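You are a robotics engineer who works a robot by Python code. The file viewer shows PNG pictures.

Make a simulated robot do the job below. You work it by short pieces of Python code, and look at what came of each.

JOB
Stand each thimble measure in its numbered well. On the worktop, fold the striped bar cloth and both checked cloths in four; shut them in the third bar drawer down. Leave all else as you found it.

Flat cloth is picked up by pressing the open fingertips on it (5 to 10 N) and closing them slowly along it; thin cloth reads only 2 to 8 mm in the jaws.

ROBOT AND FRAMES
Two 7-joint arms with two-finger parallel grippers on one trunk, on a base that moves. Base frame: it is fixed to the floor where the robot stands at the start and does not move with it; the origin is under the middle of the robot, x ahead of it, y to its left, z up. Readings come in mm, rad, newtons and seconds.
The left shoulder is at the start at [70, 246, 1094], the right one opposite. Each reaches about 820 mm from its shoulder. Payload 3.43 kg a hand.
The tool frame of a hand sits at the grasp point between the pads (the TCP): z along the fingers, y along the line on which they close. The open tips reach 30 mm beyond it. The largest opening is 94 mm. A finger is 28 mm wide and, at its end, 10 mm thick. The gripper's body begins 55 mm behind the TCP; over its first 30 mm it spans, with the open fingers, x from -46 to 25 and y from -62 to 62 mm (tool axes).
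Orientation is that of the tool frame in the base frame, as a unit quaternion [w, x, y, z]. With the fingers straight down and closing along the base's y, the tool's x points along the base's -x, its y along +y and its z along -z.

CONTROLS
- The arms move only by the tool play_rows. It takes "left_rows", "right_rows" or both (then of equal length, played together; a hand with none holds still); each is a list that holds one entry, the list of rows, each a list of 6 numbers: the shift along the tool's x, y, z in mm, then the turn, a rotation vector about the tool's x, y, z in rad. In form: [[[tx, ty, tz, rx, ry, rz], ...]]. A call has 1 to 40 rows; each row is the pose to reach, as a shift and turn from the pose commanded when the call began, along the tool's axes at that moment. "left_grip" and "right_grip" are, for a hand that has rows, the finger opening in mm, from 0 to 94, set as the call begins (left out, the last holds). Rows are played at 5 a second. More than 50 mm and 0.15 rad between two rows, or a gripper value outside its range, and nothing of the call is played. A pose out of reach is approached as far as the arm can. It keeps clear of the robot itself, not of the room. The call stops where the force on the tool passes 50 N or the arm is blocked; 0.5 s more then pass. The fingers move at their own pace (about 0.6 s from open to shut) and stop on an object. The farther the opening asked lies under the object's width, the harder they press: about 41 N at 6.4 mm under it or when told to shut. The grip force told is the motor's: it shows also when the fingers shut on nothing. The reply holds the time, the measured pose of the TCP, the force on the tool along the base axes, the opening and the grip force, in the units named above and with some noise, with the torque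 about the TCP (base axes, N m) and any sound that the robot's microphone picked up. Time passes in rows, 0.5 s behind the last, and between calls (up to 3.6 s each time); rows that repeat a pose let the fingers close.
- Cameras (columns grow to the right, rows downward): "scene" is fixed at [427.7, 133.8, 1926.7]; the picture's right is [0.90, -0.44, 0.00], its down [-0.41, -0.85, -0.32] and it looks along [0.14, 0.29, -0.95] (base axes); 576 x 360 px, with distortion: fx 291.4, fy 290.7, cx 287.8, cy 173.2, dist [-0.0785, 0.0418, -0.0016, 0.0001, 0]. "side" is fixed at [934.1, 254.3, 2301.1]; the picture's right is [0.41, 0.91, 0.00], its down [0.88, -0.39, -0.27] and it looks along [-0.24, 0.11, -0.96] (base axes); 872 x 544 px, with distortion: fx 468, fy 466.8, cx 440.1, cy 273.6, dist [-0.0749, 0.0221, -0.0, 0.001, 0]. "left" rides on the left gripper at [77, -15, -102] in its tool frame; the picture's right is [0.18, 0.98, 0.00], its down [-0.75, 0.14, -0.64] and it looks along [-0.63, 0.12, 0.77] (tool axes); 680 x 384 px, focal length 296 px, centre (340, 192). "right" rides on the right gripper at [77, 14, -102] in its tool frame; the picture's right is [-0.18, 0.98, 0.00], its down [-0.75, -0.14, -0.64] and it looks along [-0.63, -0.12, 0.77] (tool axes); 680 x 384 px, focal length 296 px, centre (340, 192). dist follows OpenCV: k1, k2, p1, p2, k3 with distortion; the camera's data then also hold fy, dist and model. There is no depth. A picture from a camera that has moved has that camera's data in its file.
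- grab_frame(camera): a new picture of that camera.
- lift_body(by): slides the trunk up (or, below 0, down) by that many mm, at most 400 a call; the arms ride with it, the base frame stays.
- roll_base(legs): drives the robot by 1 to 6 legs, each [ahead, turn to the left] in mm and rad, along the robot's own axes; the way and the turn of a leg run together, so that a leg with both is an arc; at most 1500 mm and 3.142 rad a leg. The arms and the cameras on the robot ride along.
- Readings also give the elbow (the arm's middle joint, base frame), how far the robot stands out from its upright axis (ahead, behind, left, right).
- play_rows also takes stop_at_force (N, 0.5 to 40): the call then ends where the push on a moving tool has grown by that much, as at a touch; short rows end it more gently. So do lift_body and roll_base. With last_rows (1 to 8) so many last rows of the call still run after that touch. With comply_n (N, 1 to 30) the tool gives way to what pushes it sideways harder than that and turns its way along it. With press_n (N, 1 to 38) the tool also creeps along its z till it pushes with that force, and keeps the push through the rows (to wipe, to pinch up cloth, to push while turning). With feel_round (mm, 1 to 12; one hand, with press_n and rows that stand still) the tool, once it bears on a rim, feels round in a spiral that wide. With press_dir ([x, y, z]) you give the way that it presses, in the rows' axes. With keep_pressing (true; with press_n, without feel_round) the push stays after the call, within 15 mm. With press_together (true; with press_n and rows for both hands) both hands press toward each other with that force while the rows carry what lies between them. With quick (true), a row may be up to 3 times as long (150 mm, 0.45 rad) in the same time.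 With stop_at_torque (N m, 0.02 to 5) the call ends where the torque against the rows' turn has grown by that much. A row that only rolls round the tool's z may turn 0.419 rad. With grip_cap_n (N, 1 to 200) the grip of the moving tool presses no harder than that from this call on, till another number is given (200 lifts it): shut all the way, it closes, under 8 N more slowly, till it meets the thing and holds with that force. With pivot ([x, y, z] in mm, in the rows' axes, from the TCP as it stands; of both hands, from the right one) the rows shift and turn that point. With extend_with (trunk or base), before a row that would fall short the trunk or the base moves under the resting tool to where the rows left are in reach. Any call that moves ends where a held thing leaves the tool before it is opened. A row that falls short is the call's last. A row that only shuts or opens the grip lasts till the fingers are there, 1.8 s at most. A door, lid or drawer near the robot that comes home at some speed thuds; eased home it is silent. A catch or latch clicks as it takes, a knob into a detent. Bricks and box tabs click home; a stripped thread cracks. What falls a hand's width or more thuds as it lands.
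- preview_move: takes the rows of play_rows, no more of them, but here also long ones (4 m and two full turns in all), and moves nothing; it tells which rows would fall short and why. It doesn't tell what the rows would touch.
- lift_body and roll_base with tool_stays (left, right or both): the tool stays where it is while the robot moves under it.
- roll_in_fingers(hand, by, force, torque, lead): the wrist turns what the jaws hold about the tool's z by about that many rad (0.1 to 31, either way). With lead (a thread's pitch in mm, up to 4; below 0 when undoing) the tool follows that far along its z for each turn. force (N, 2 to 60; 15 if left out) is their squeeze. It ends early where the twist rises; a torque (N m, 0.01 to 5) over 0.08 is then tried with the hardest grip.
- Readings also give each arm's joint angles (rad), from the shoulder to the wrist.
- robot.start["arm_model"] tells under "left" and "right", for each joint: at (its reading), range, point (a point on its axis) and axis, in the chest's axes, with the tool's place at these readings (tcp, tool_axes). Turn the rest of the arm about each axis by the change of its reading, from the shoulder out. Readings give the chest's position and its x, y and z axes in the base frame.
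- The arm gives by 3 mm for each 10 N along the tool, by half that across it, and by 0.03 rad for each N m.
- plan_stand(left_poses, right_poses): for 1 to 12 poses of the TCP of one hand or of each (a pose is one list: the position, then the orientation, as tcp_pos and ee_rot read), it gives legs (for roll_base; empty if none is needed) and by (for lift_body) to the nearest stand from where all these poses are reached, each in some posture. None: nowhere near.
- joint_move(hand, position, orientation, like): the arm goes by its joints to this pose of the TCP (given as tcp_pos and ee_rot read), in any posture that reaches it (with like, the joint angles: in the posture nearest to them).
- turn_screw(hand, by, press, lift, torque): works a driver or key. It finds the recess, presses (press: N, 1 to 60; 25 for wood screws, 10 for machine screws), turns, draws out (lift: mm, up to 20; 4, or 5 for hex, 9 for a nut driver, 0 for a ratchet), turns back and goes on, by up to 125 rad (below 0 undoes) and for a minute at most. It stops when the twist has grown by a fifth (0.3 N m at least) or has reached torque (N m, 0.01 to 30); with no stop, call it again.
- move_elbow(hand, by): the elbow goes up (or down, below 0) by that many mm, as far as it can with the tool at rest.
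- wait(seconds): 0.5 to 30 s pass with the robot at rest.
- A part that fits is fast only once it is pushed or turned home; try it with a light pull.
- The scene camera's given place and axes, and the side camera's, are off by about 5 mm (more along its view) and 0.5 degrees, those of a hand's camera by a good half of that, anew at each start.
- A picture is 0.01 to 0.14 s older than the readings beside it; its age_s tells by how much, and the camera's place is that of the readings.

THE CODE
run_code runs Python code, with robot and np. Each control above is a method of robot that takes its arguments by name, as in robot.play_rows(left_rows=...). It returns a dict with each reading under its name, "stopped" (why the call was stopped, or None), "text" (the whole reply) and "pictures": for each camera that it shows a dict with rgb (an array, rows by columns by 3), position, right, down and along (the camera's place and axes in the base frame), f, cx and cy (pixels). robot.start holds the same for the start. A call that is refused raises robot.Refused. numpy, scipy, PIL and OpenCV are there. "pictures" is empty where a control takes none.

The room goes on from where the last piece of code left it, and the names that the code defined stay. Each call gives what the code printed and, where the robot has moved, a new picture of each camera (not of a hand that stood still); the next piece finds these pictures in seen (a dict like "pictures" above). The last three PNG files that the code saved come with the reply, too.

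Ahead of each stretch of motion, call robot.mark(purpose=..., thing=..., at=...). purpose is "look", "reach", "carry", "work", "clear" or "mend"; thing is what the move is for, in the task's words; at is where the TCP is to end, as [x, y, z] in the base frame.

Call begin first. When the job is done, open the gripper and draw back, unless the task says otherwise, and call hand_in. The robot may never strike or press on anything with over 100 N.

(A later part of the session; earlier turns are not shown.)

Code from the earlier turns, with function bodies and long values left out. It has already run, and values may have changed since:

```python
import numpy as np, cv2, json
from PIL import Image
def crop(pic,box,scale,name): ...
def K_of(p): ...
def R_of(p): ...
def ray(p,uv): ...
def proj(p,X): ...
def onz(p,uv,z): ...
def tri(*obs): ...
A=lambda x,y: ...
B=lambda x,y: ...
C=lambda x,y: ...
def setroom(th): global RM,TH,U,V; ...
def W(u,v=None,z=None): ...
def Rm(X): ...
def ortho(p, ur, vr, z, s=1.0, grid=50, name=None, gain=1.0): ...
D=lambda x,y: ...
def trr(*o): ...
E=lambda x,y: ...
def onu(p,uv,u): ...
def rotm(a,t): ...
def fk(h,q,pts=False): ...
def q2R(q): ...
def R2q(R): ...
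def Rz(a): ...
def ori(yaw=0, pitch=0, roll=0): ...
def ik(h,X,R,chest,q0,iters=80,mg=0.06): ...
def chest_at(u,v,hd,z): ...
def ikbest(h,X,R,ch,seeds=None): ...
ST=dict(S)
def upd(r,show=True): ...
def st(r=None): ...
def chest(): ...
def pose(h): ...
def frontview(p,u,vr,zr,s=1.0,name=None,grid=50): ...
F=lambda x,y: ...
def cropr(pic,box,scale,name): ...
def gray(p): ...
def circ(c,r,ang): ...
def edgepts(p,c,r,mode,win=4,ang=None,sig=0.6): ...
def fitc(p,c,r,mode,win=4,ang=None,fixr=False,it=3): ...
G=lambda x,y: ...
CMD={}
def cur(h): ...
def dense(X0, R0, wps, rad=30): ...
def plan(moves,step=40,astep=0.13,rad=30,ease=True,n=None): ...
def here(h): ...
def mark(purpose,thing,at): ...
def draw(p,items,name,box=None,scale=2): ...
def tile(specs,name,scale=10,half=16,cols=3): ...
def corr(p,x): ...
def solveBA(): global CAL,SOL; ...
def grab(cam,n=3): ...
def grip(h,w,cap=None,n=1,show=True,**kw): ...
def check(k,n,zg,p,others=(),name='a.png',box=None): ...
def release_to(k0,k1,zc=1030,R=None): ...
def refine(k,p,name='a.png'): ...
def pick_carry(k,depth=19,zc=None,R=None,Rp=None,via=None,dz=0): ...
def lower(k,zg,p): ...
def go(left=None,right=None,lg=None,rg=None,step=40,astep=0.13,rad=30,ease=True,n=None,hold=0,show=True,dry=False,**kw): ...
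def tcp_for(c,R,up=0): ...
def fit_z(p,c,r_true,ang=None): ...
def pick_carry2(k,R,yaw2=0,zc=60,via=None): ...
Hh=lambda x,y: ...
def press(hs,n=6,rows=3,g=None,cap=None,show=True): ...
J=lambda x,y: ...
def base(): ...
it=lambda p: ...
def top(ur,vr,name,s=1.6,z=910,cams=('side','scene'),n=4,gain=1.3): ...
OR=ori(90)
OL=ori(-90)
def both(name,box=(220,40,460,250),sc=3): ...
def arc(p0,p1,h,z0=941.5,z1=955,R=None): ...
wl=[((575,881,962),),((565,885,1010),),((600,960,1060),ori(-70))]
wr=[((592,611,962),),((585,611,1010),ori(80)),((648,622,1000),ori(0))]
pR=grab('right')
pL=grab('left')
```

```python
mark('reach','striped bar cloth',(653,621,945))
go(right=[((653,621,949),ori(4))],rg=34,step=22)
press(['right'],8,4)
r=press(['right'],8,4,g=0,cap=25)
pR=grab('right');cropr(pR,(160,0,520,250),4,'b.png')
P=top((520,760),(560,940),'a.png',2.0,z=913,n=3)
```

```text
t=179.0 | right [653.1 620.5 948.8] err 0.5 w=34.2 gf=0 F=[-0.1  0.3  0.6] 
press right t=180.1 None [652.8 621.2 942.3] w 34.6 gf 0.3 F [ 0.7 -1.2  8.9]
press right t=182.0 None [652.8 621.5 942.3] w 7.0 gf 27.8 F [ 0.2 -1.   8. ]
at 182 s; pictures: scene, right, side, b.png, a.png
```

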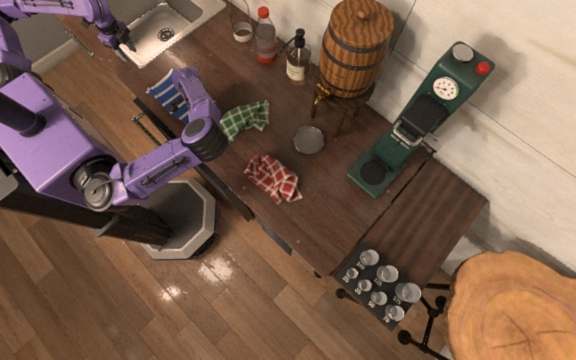

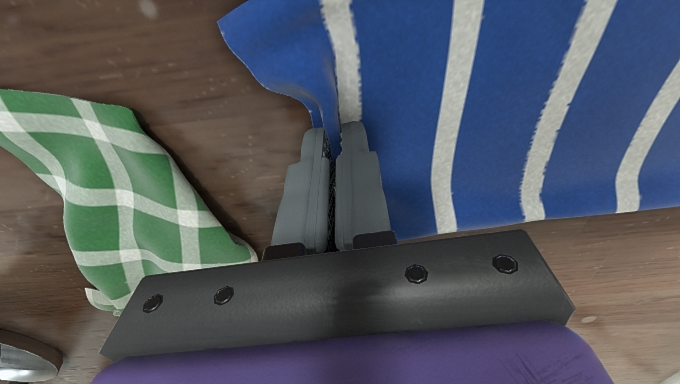

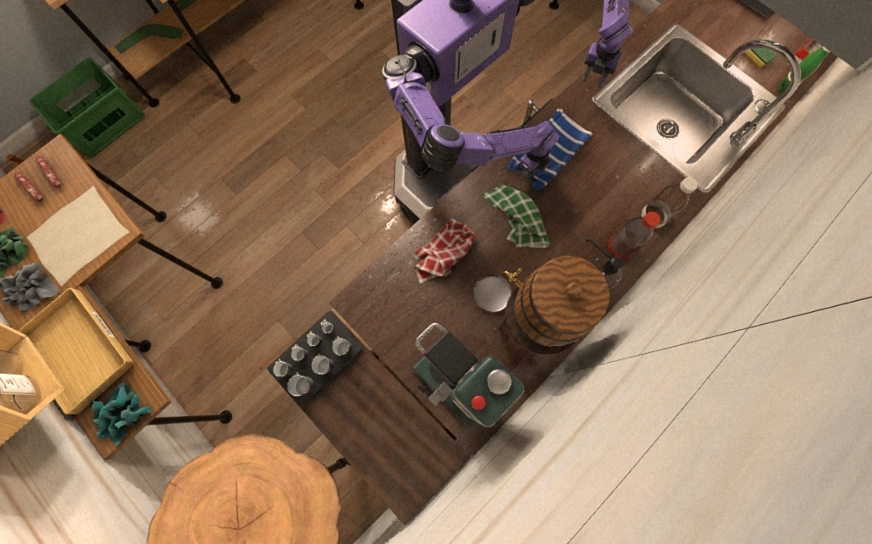

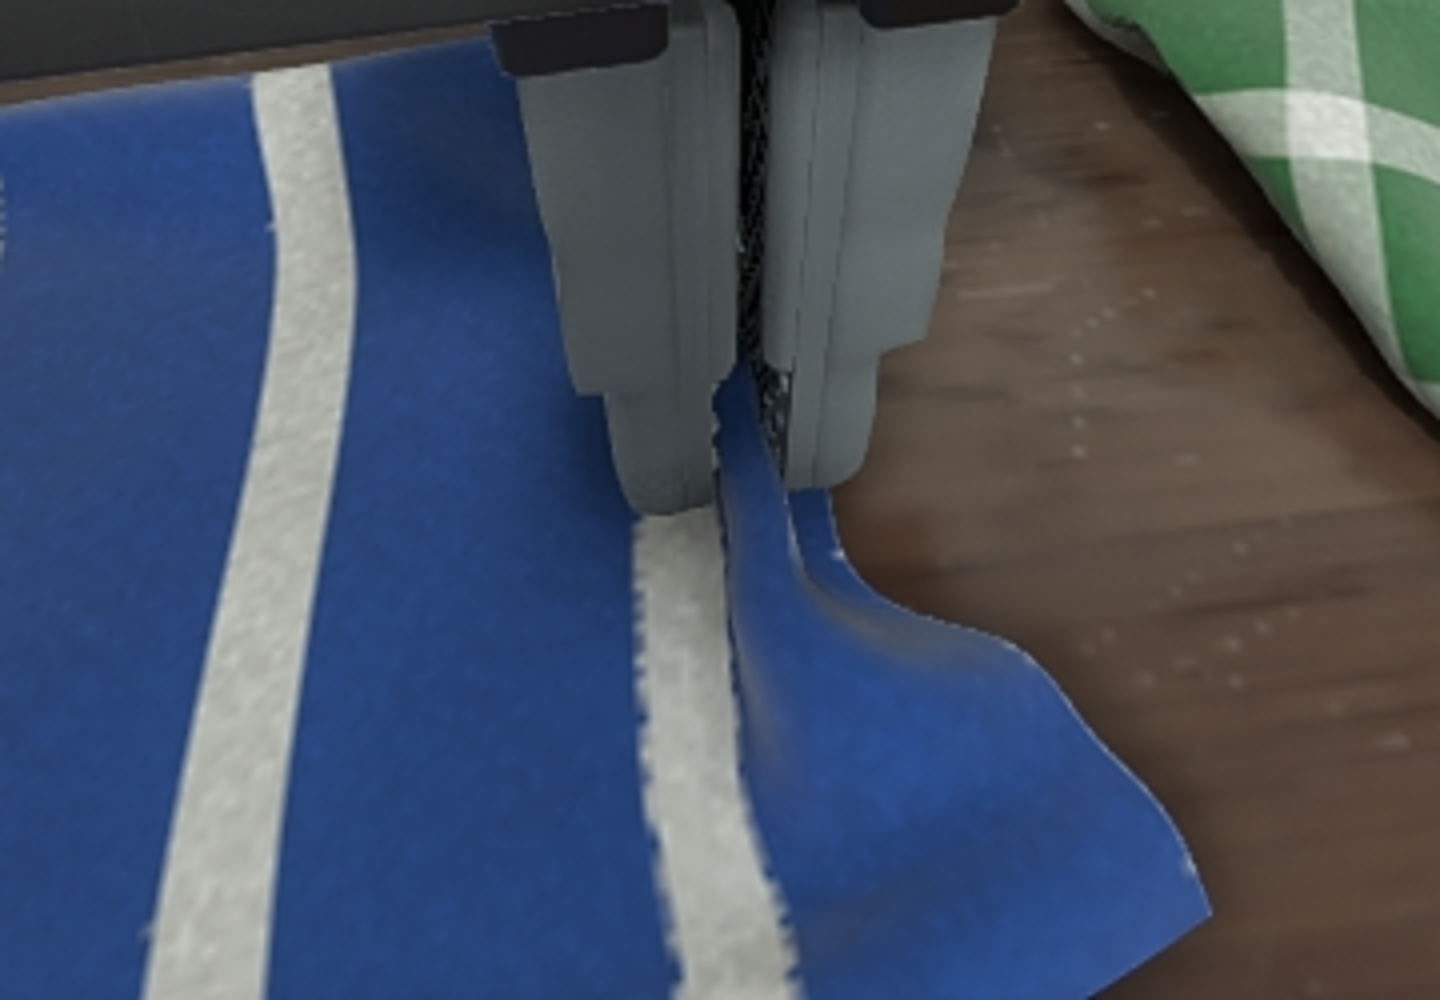

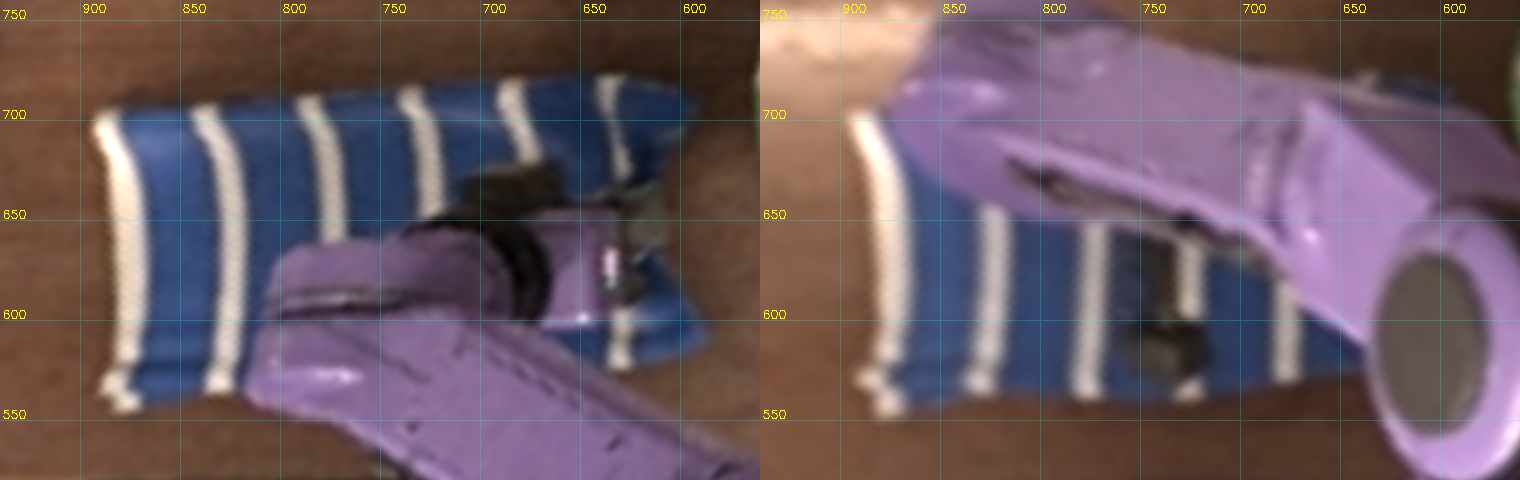

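```python
CMD['right']=(pose('right')[0],ori(4))
wr=arc((653,621.5),(633,848),102,z0=942,z1=960)
wl=[((600,1040,1085),ori(-55))]
go(right=wr,left=wl,dry=True)
mark('work','striped bar cloth',(633,848,960))
go(right=wr,left=wl,step=20,rad=25)
a,b=both('b.png',(100,0,580,250),1.6);P=top((520,760),(660,940),'a.png',2.5,z=913,n=3)
```

```text
every row is in reach
t=185.8 | left [ 600.1 1040.3 1084.9] err 0.3 w=40.3 gf=0 F=[-0.1 -0.6 -0.2] | right [633.5 847.5 956.3] err 3.8 w=7.0 gf=28 F=[-0.2  0.3  0.7]
at 186 s; pictures: scene, right, left, side, b.png, a.png
```

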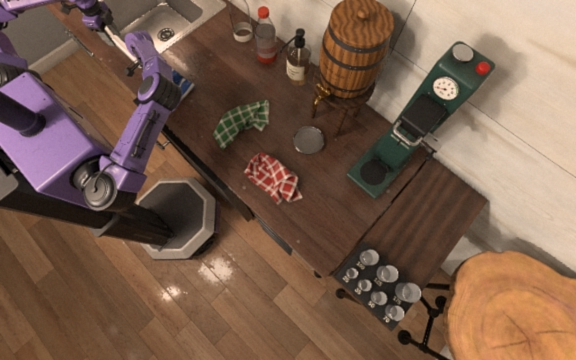

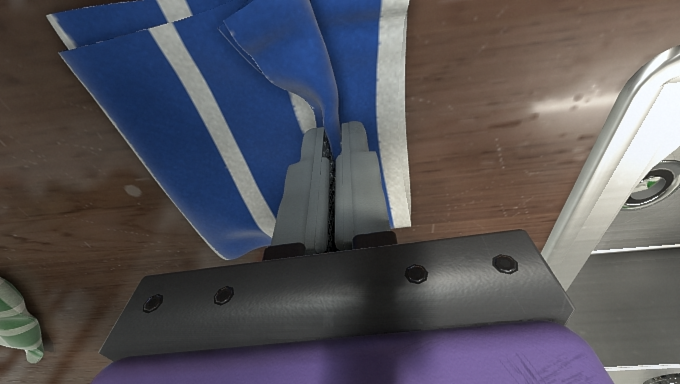

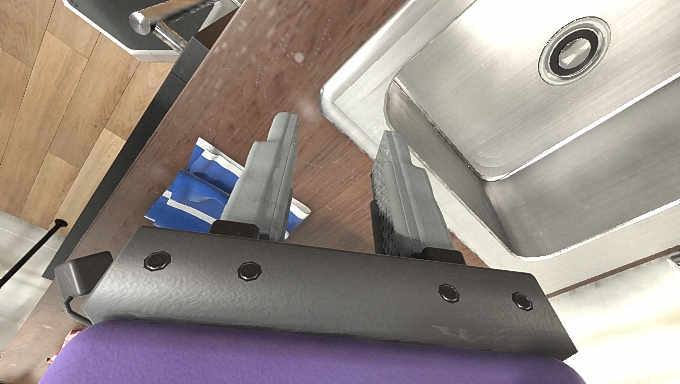

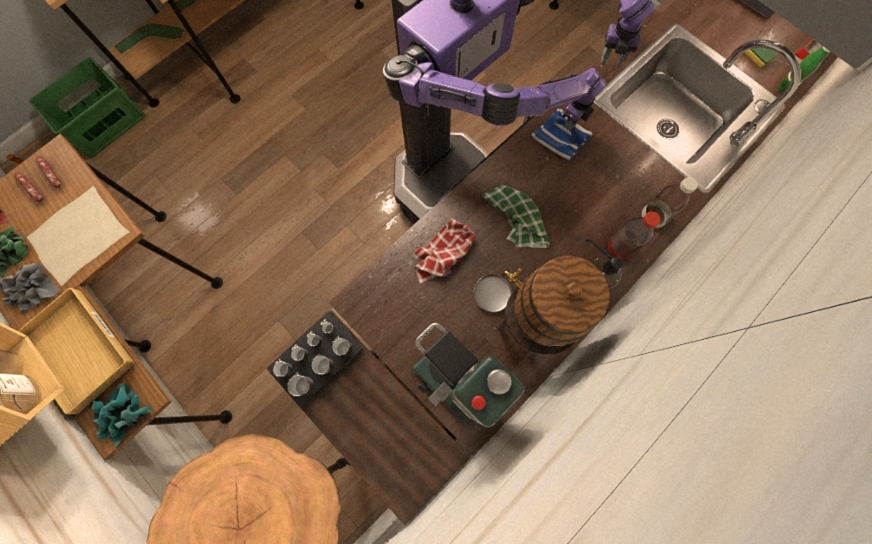

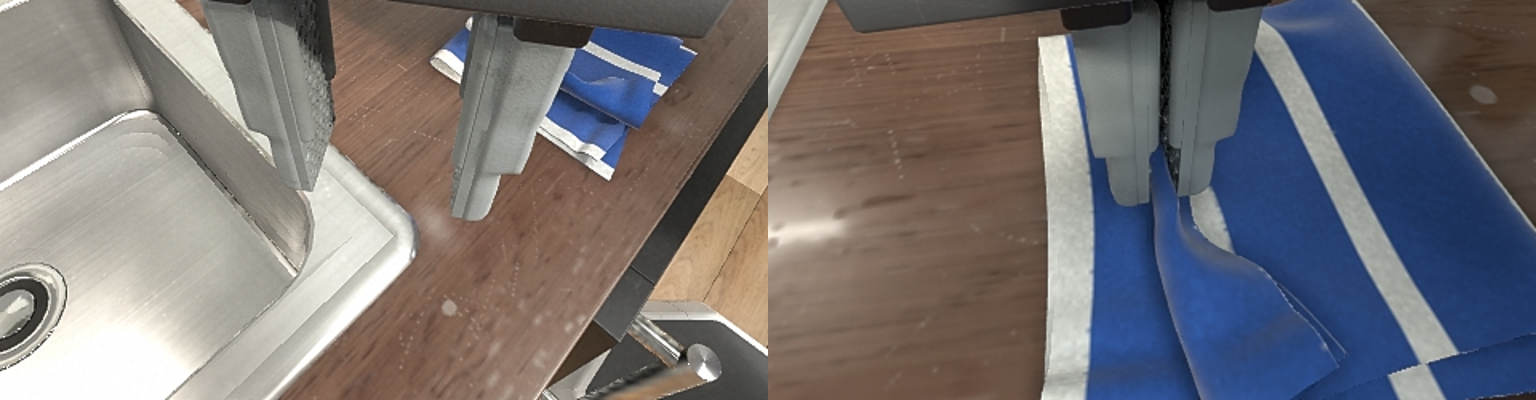

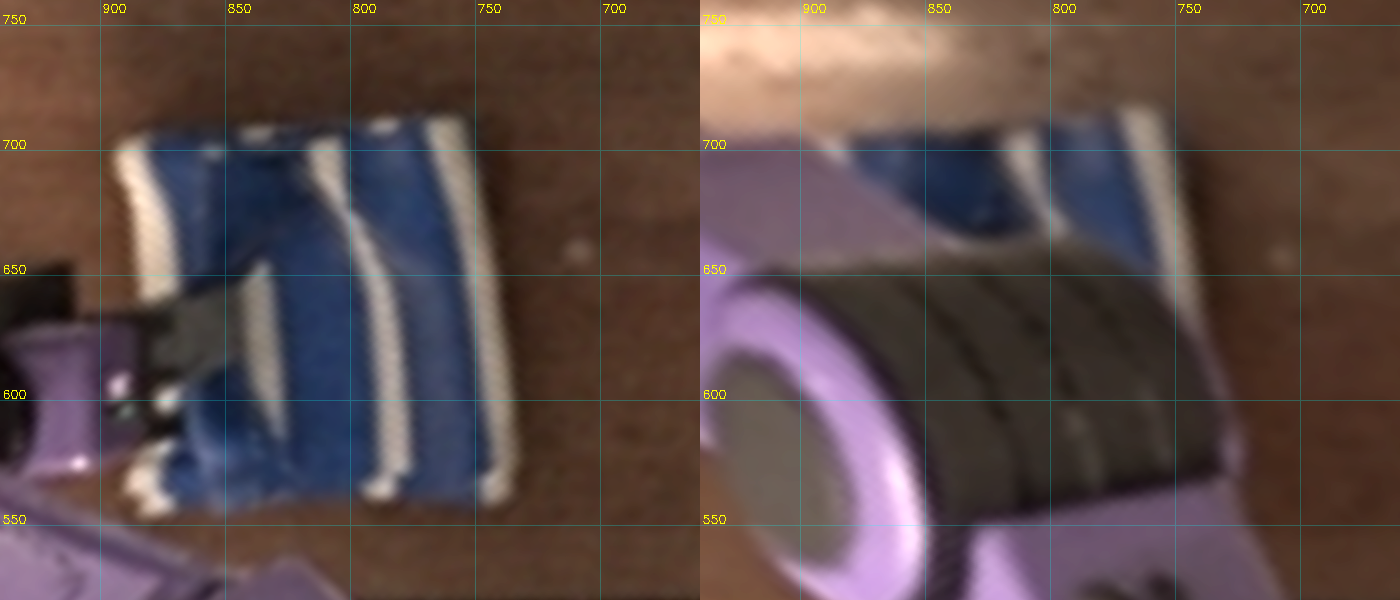

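```python
CMD['right']=(pose('right')[0],ori(4))
X=here('right');mark('clear','striped bar cloth',X+[-1,12,0])
go(right=[(X+[-1,12,0],)],rg=60,hold=1)
pR=grab('right');cropr(pR,(40,0,520,270),3,'b.png');P=top((520,760),(660,940),'a.png',2.5,z=913,n=3)
```

```text
t=186.6 | right [631.8 859.1 956.1] err 0.8 w=60.5 gf=0 F=[0.6 0.3 0.2]
at 187 s; pictures: scene, right, side, b.png, a.png
```

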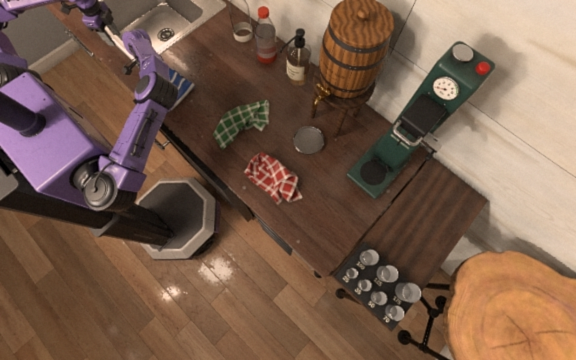

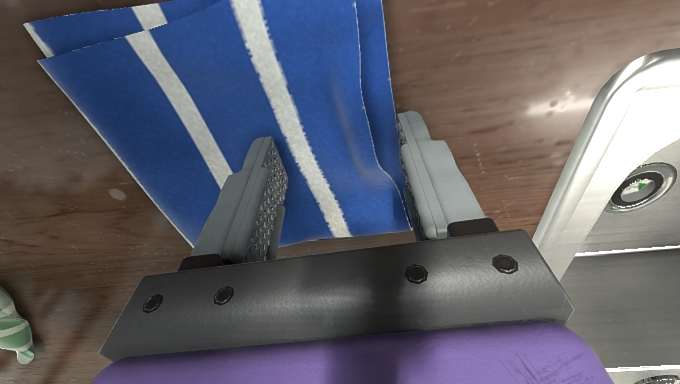

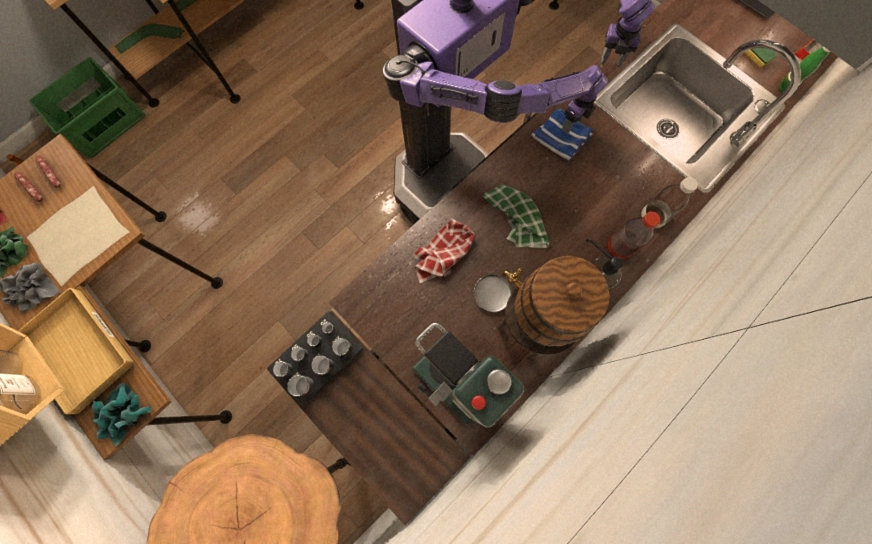

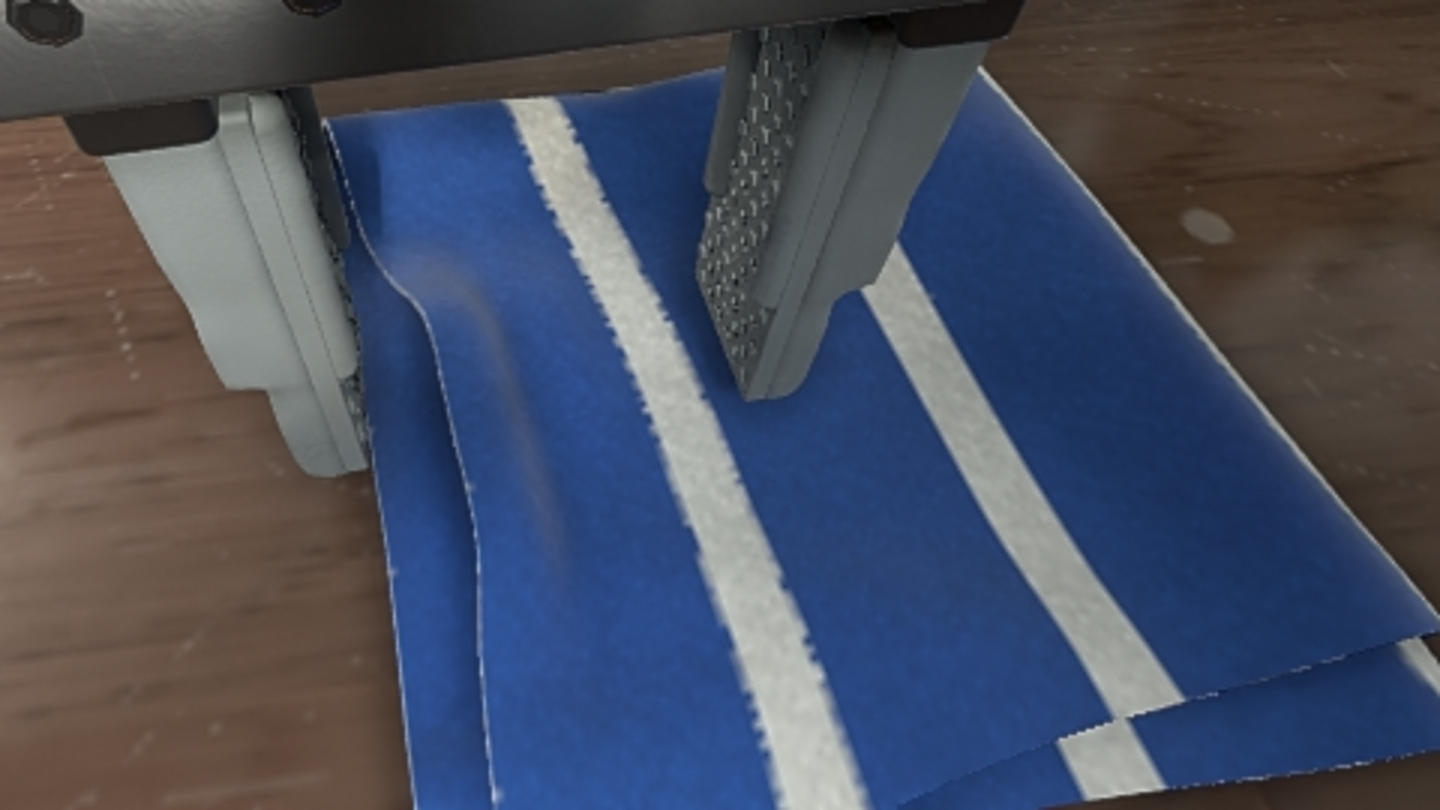

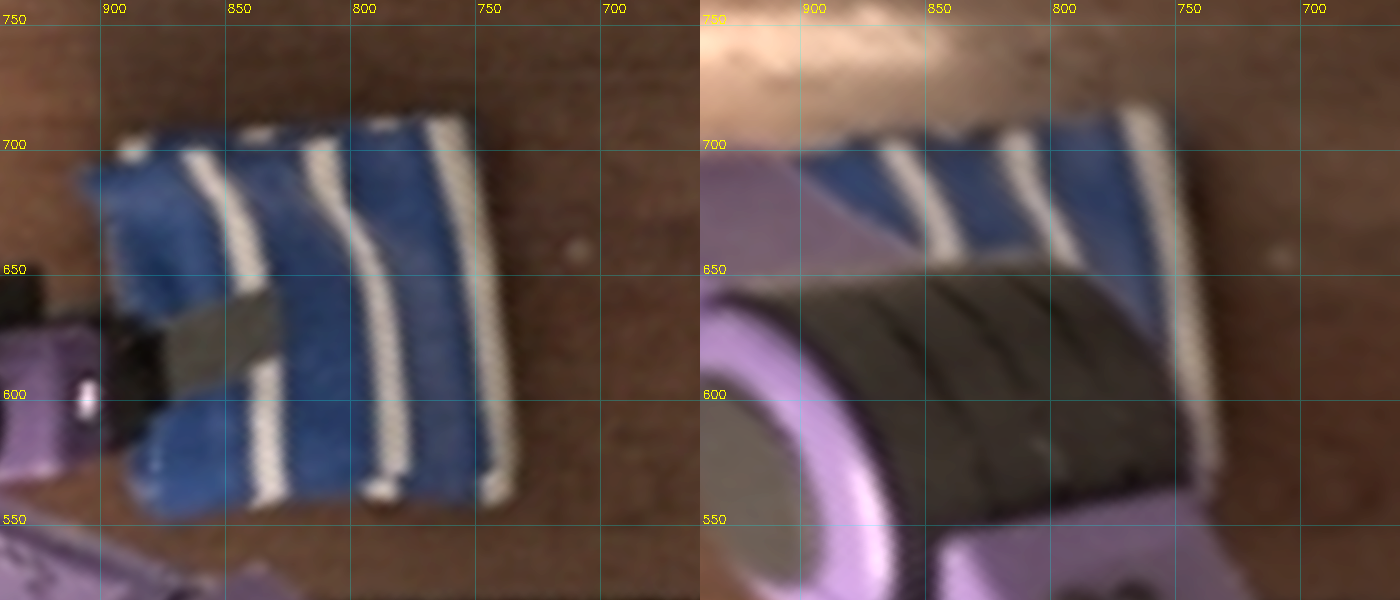

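```python
X=here('right')
wr=[(X+[0,5,60],),((625,650,1080),ori(5)),((620,470,1090),ori(0))]
wl=[((600,1030,1090),),((620,900,1110),ori(-50)),((650,720,1090),ori(-60))]
go(right=wr,left=wl,dry=True)
mark('reach','green checked cloth',(620,470,1090))
go(right=wr,left=wl,rad=40,rg=30,lg=30) if False else go(right=wr,left=wl,rad=40,lg=30)
pR=grab('right');pL=grab('left')
Image.fromarray(np.hstack([ortho(q,(560,900),(360,620),912,2.8,20) for q in (pL,pR)])).save('a.png')
P=top((520,900),(80,940),'b.png',1.0,z=913,n=4)
```

```text
every row is in reach
t=190.1 | left [ 650.4  719.5 1089.1] err 1.1 w=29.8 gf=0 F=[-0.4  0.   0.1] | right [ 619.2  469.9 1090.3] err 0.8 w=60.5 gf=0 F=[ 0.2  0.8 -0.1]
at 190 s; pictures: scene, right, left, side, a.png, b.png
```

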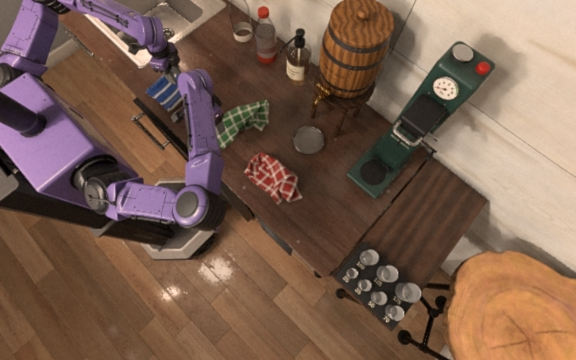

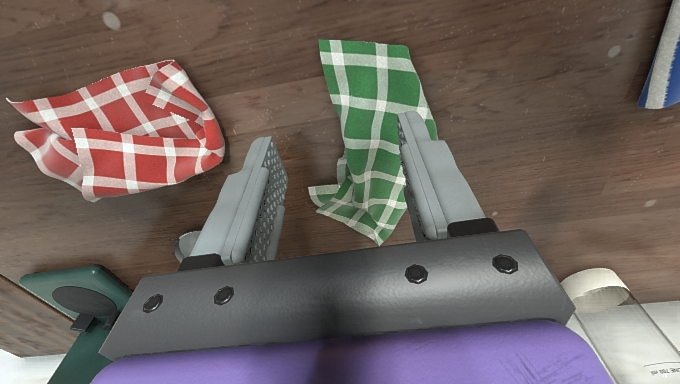

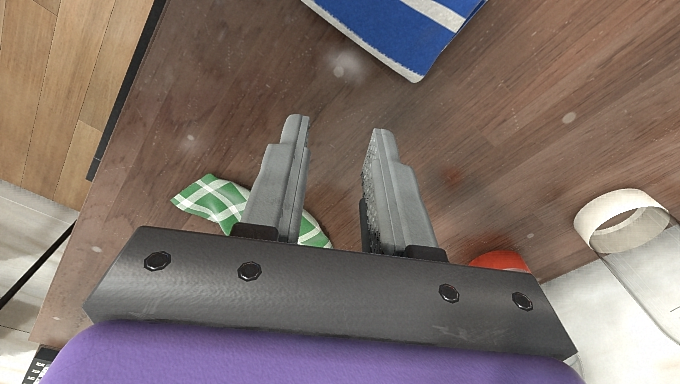

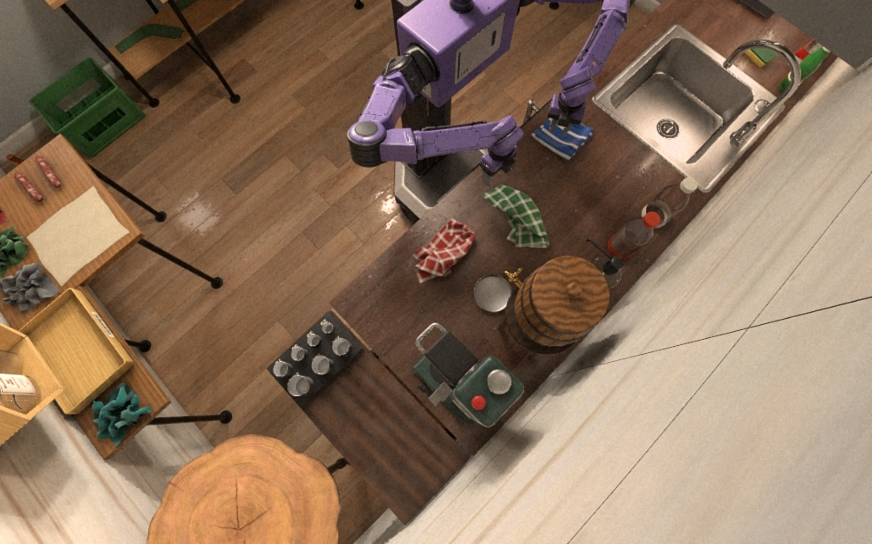

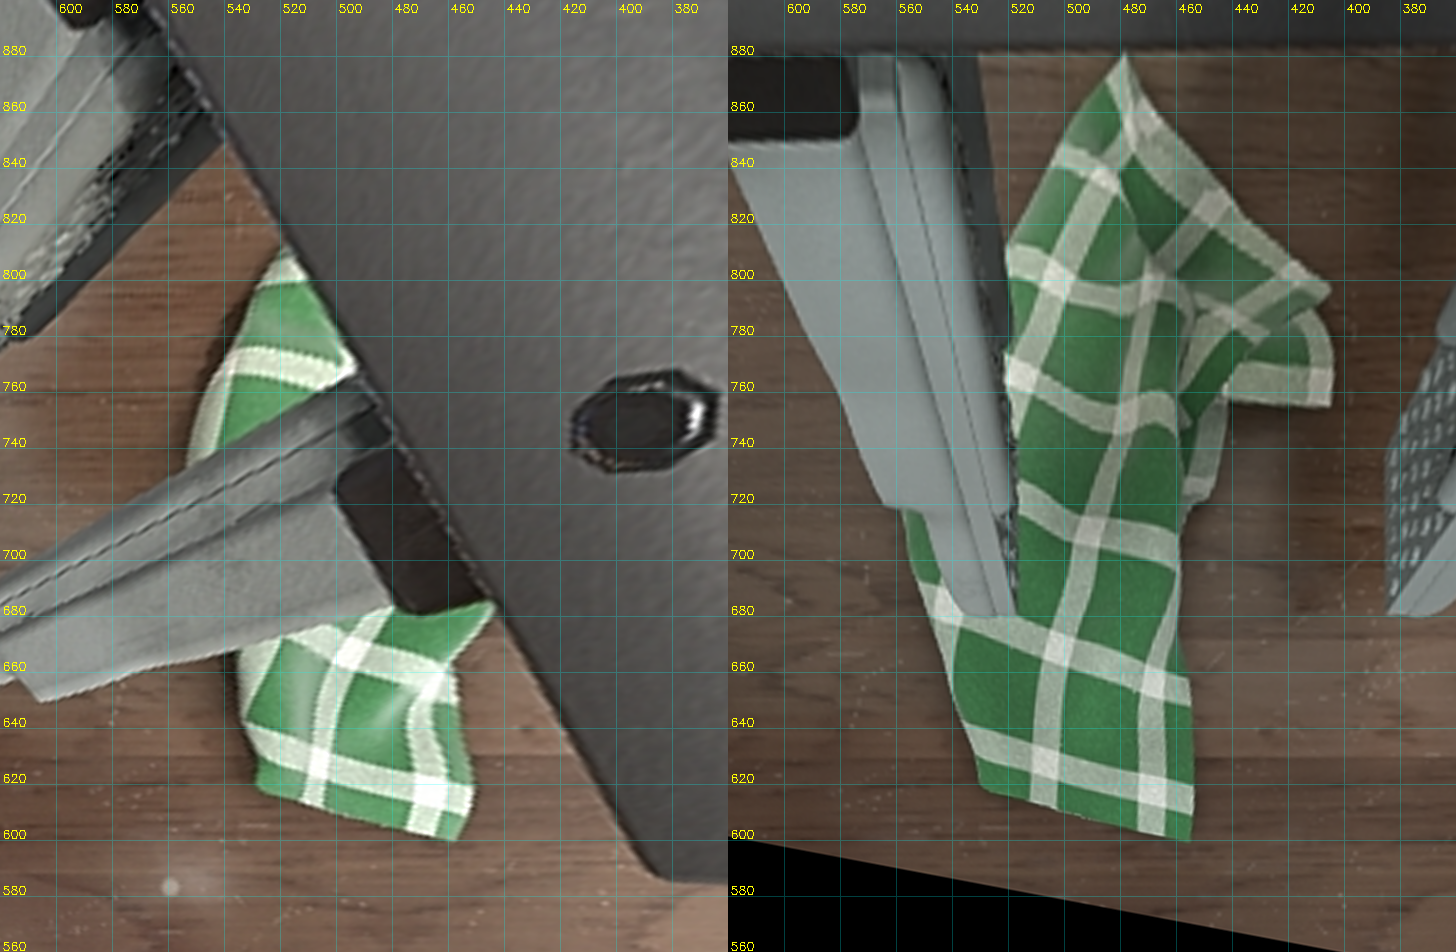

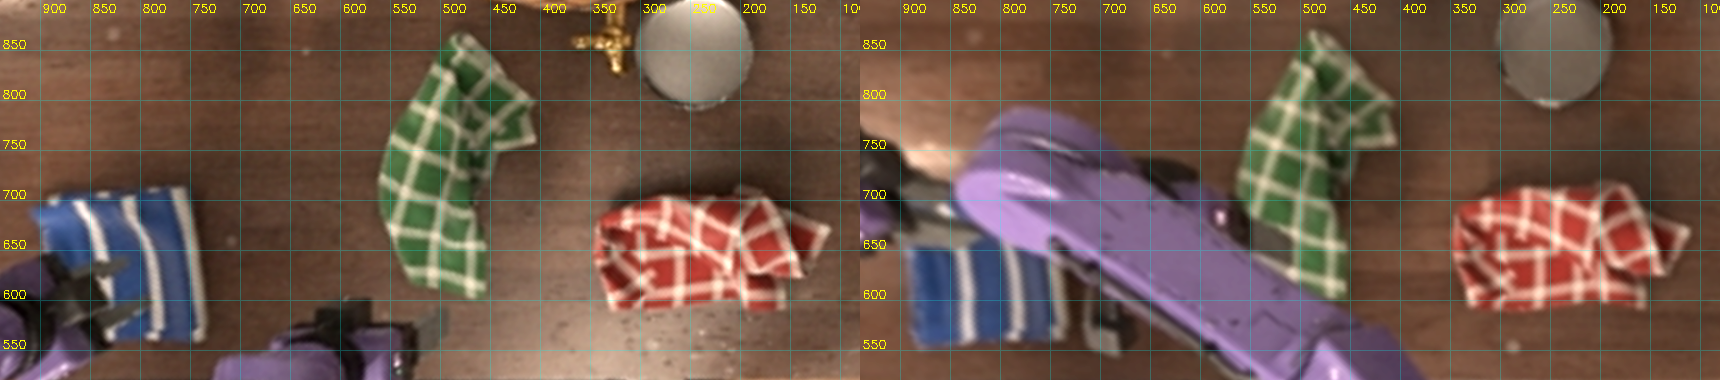

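```python
Rl=ori(-7)
wl=[((635,560,1040),ori(-25)),((620,477,990),Rl),((620,476,946),)]
wr=[((640,330,1120),ori(40,20)),((650,260,1130),ori(80,45))]
go(left=wl,right=wr,dry=True)
for X,R in [((650,620,1290),ori(-60,20)),((650,620,1290),ori(-90,0)),((650,620,1290),ori(-90,20)),((640,660,1270),ori(-90,0))]:
    q,e,Pq=ik('left',W(X),R,chest(),ST['left_joint angles']);print(round(e,1),q)
for X,R in [((650,480,1080),ori(90,70)),((650,580,1080),ori(90,70)),((650,580,1080),ori(60,70)),((650,580,1080),ori(30,70))]:
    q,e,Pq=ik('right',W(X),R,chest(),ST['right_joint angles']);print(round(e,1),q,Rm(Pq[3]))
```

```text
every row is in reach
0.0 [ 2.17  0.25  1.64  1.45 -0.53 -1.8   0.81]
0.1 [ 2.2  -0.01  1.57  1.09 -0.13 -2.34  0.47]
0.0 [ 2.04  0.22  1.76  1.35 -0.41 -1.95  0.34]
0.0 [ 2.18  0.17  1.57  1.34 -0.19 -2.26  0.47]
0.0 [ 1.85  1.39  1.1   1.93  0.01 -1.19 -1.26] [ 351.7  162.2 1210.9]
0.0 [ 1.55  1.22  1.43  2.02 -0.21 -0.88 -1.17] [ 401.6  181.3 1195.1]
0.1 [ 1.79  1.37  1.14  2.37 -1.4  -0.2  -0.2 ] [ 359.4  164.4 1208.9]
34.6 [ 1.46  1.19  1.44  2.45 -2.72 -0.87  1.59] [ 407.   184.6 1183.8]
at 190 s; pictures: scene, side
```

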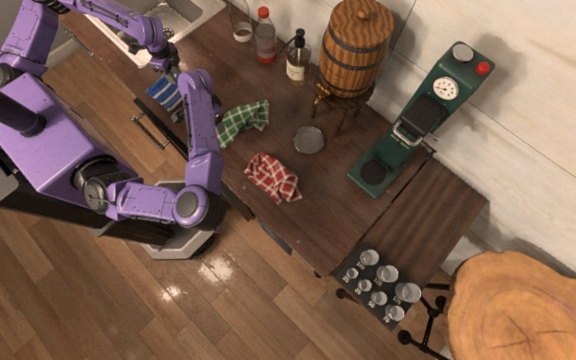

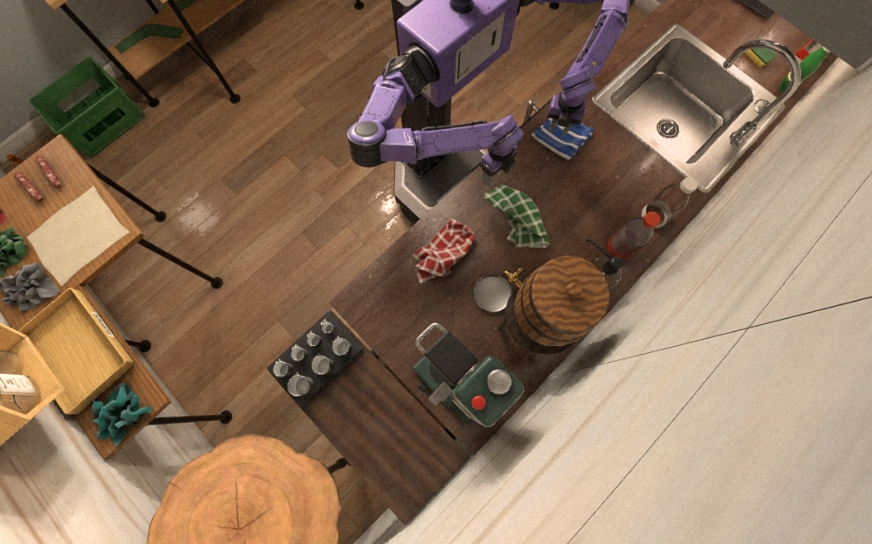

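```python
mark('reach','green checked cloth',(620,476,942))
go(left=wl,right=wr,lg=26,rad=25,step=35)
press(['left'],6,3)
pa=grab('left',1)
r=press(['left'],6,4,g=0,cap=25)
cropr(pa,(220,20,460,240),3,'a.png');cropr(grab('left',2),(220,20,460,240),3,'b.png')
```

```text
t=194.0 | left [619.9 475.8 945.3] err 0.7 w=25.6 gf=0 F=[ 0.6 -0.7  0.1] | right [ 650.2  259.5 1130.5] err 0.7 w=60.5 gf=0 F=[0.1 0.6 0.7] 
press left t=195.2 None [619.5 475.8 941.5] w 25.6 gf 0.1 F [-0.2 -0.   5.7]
press left t=197.2 None [619.8 475.9 941.6] w 1.6 gf 25.2 F [-0.9  0.   5.9]
at 197 s; pictures: scene, right, left, side, a.png, b.png
```

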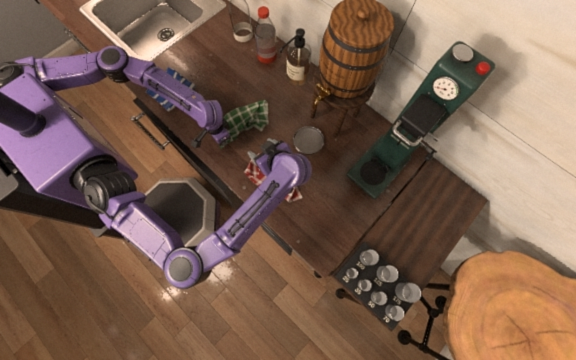

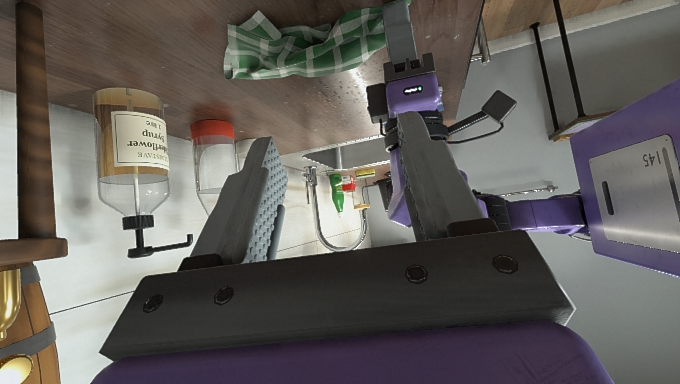

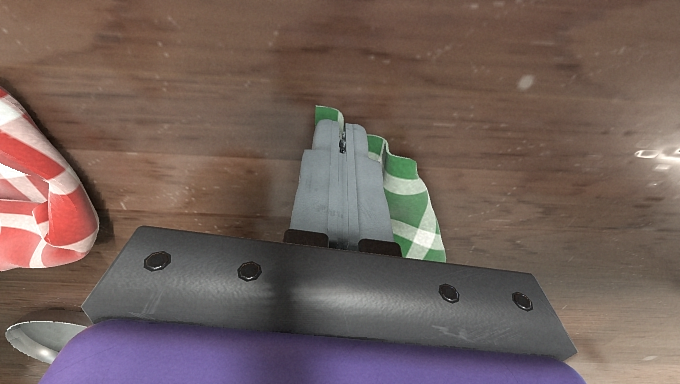

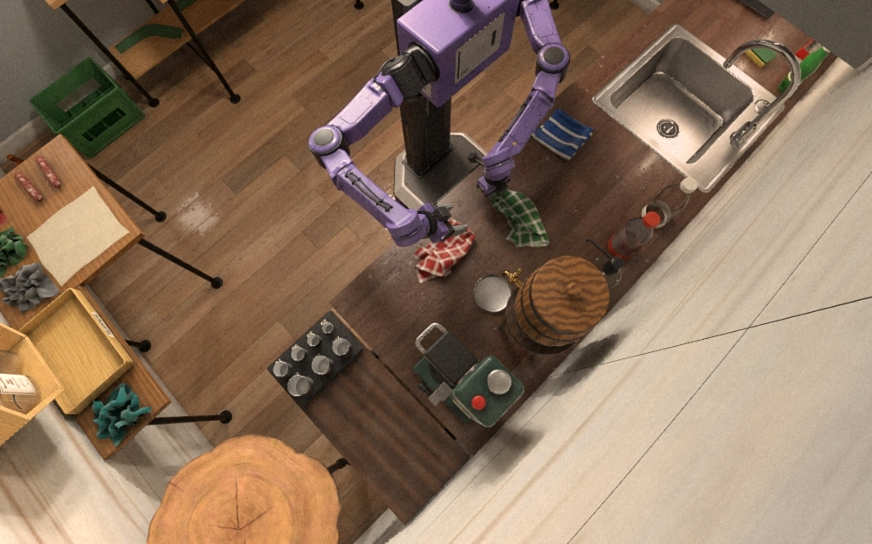

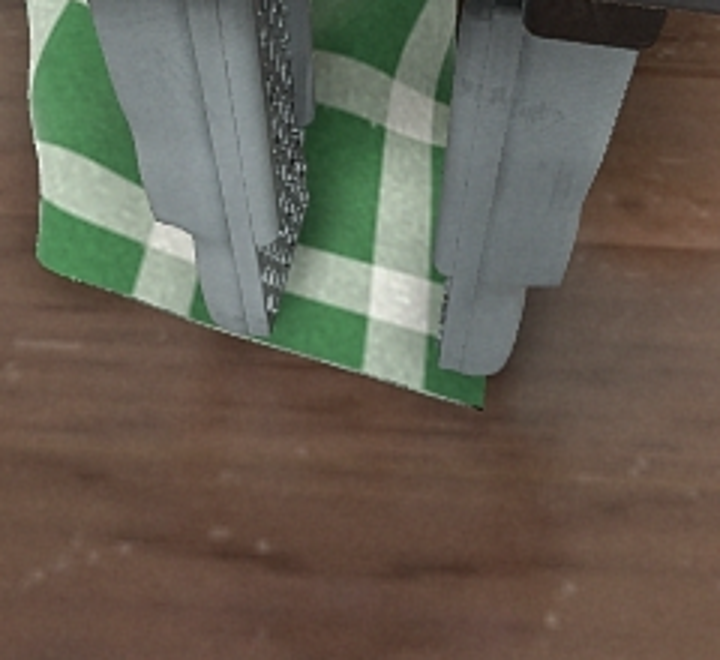

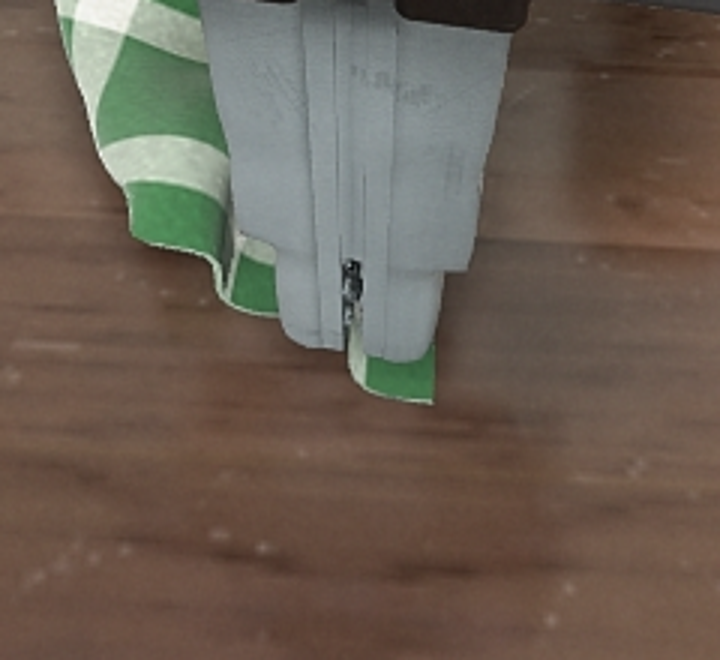

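```python
wl=[((635,485,1030),),((680,540,1180),ori(-45,0)),((660,600,1285),ori(-90,5))]
wr=[((655,320,1090),ori(90,68))]
go(left=wl,right=wr,dry=True)
mark('work','green checked cloth',(660,600,1285))
go(left=wl,right=wr,rad=50,step=25,astep=0.1)
r=robot.wait(seconds=1.5);upd(r,False)
pR=grab('right',1);s=grab('side',1);k=grab('scene',1)
cropr(pR,(200,0,480,260),4,'a.png');crop(s,(490,90,590,210),7,'b.png');crop(k,(150,20,260,130),7,'c.png')
```

```text
every row is in reach
t=201.7 | left [ 660.1  599.3 1282.9] err 2.2 w=1.6 gf=26 F=[-1.  -0.5 -1. ] | right [ 654.4  319.5 1089.9] err 0.8 w=60.5 gf=0 F=[0.2 0.  1.4]
at 203 s; pictures: scene, right, left, side, a.png, b.png, c.png
```

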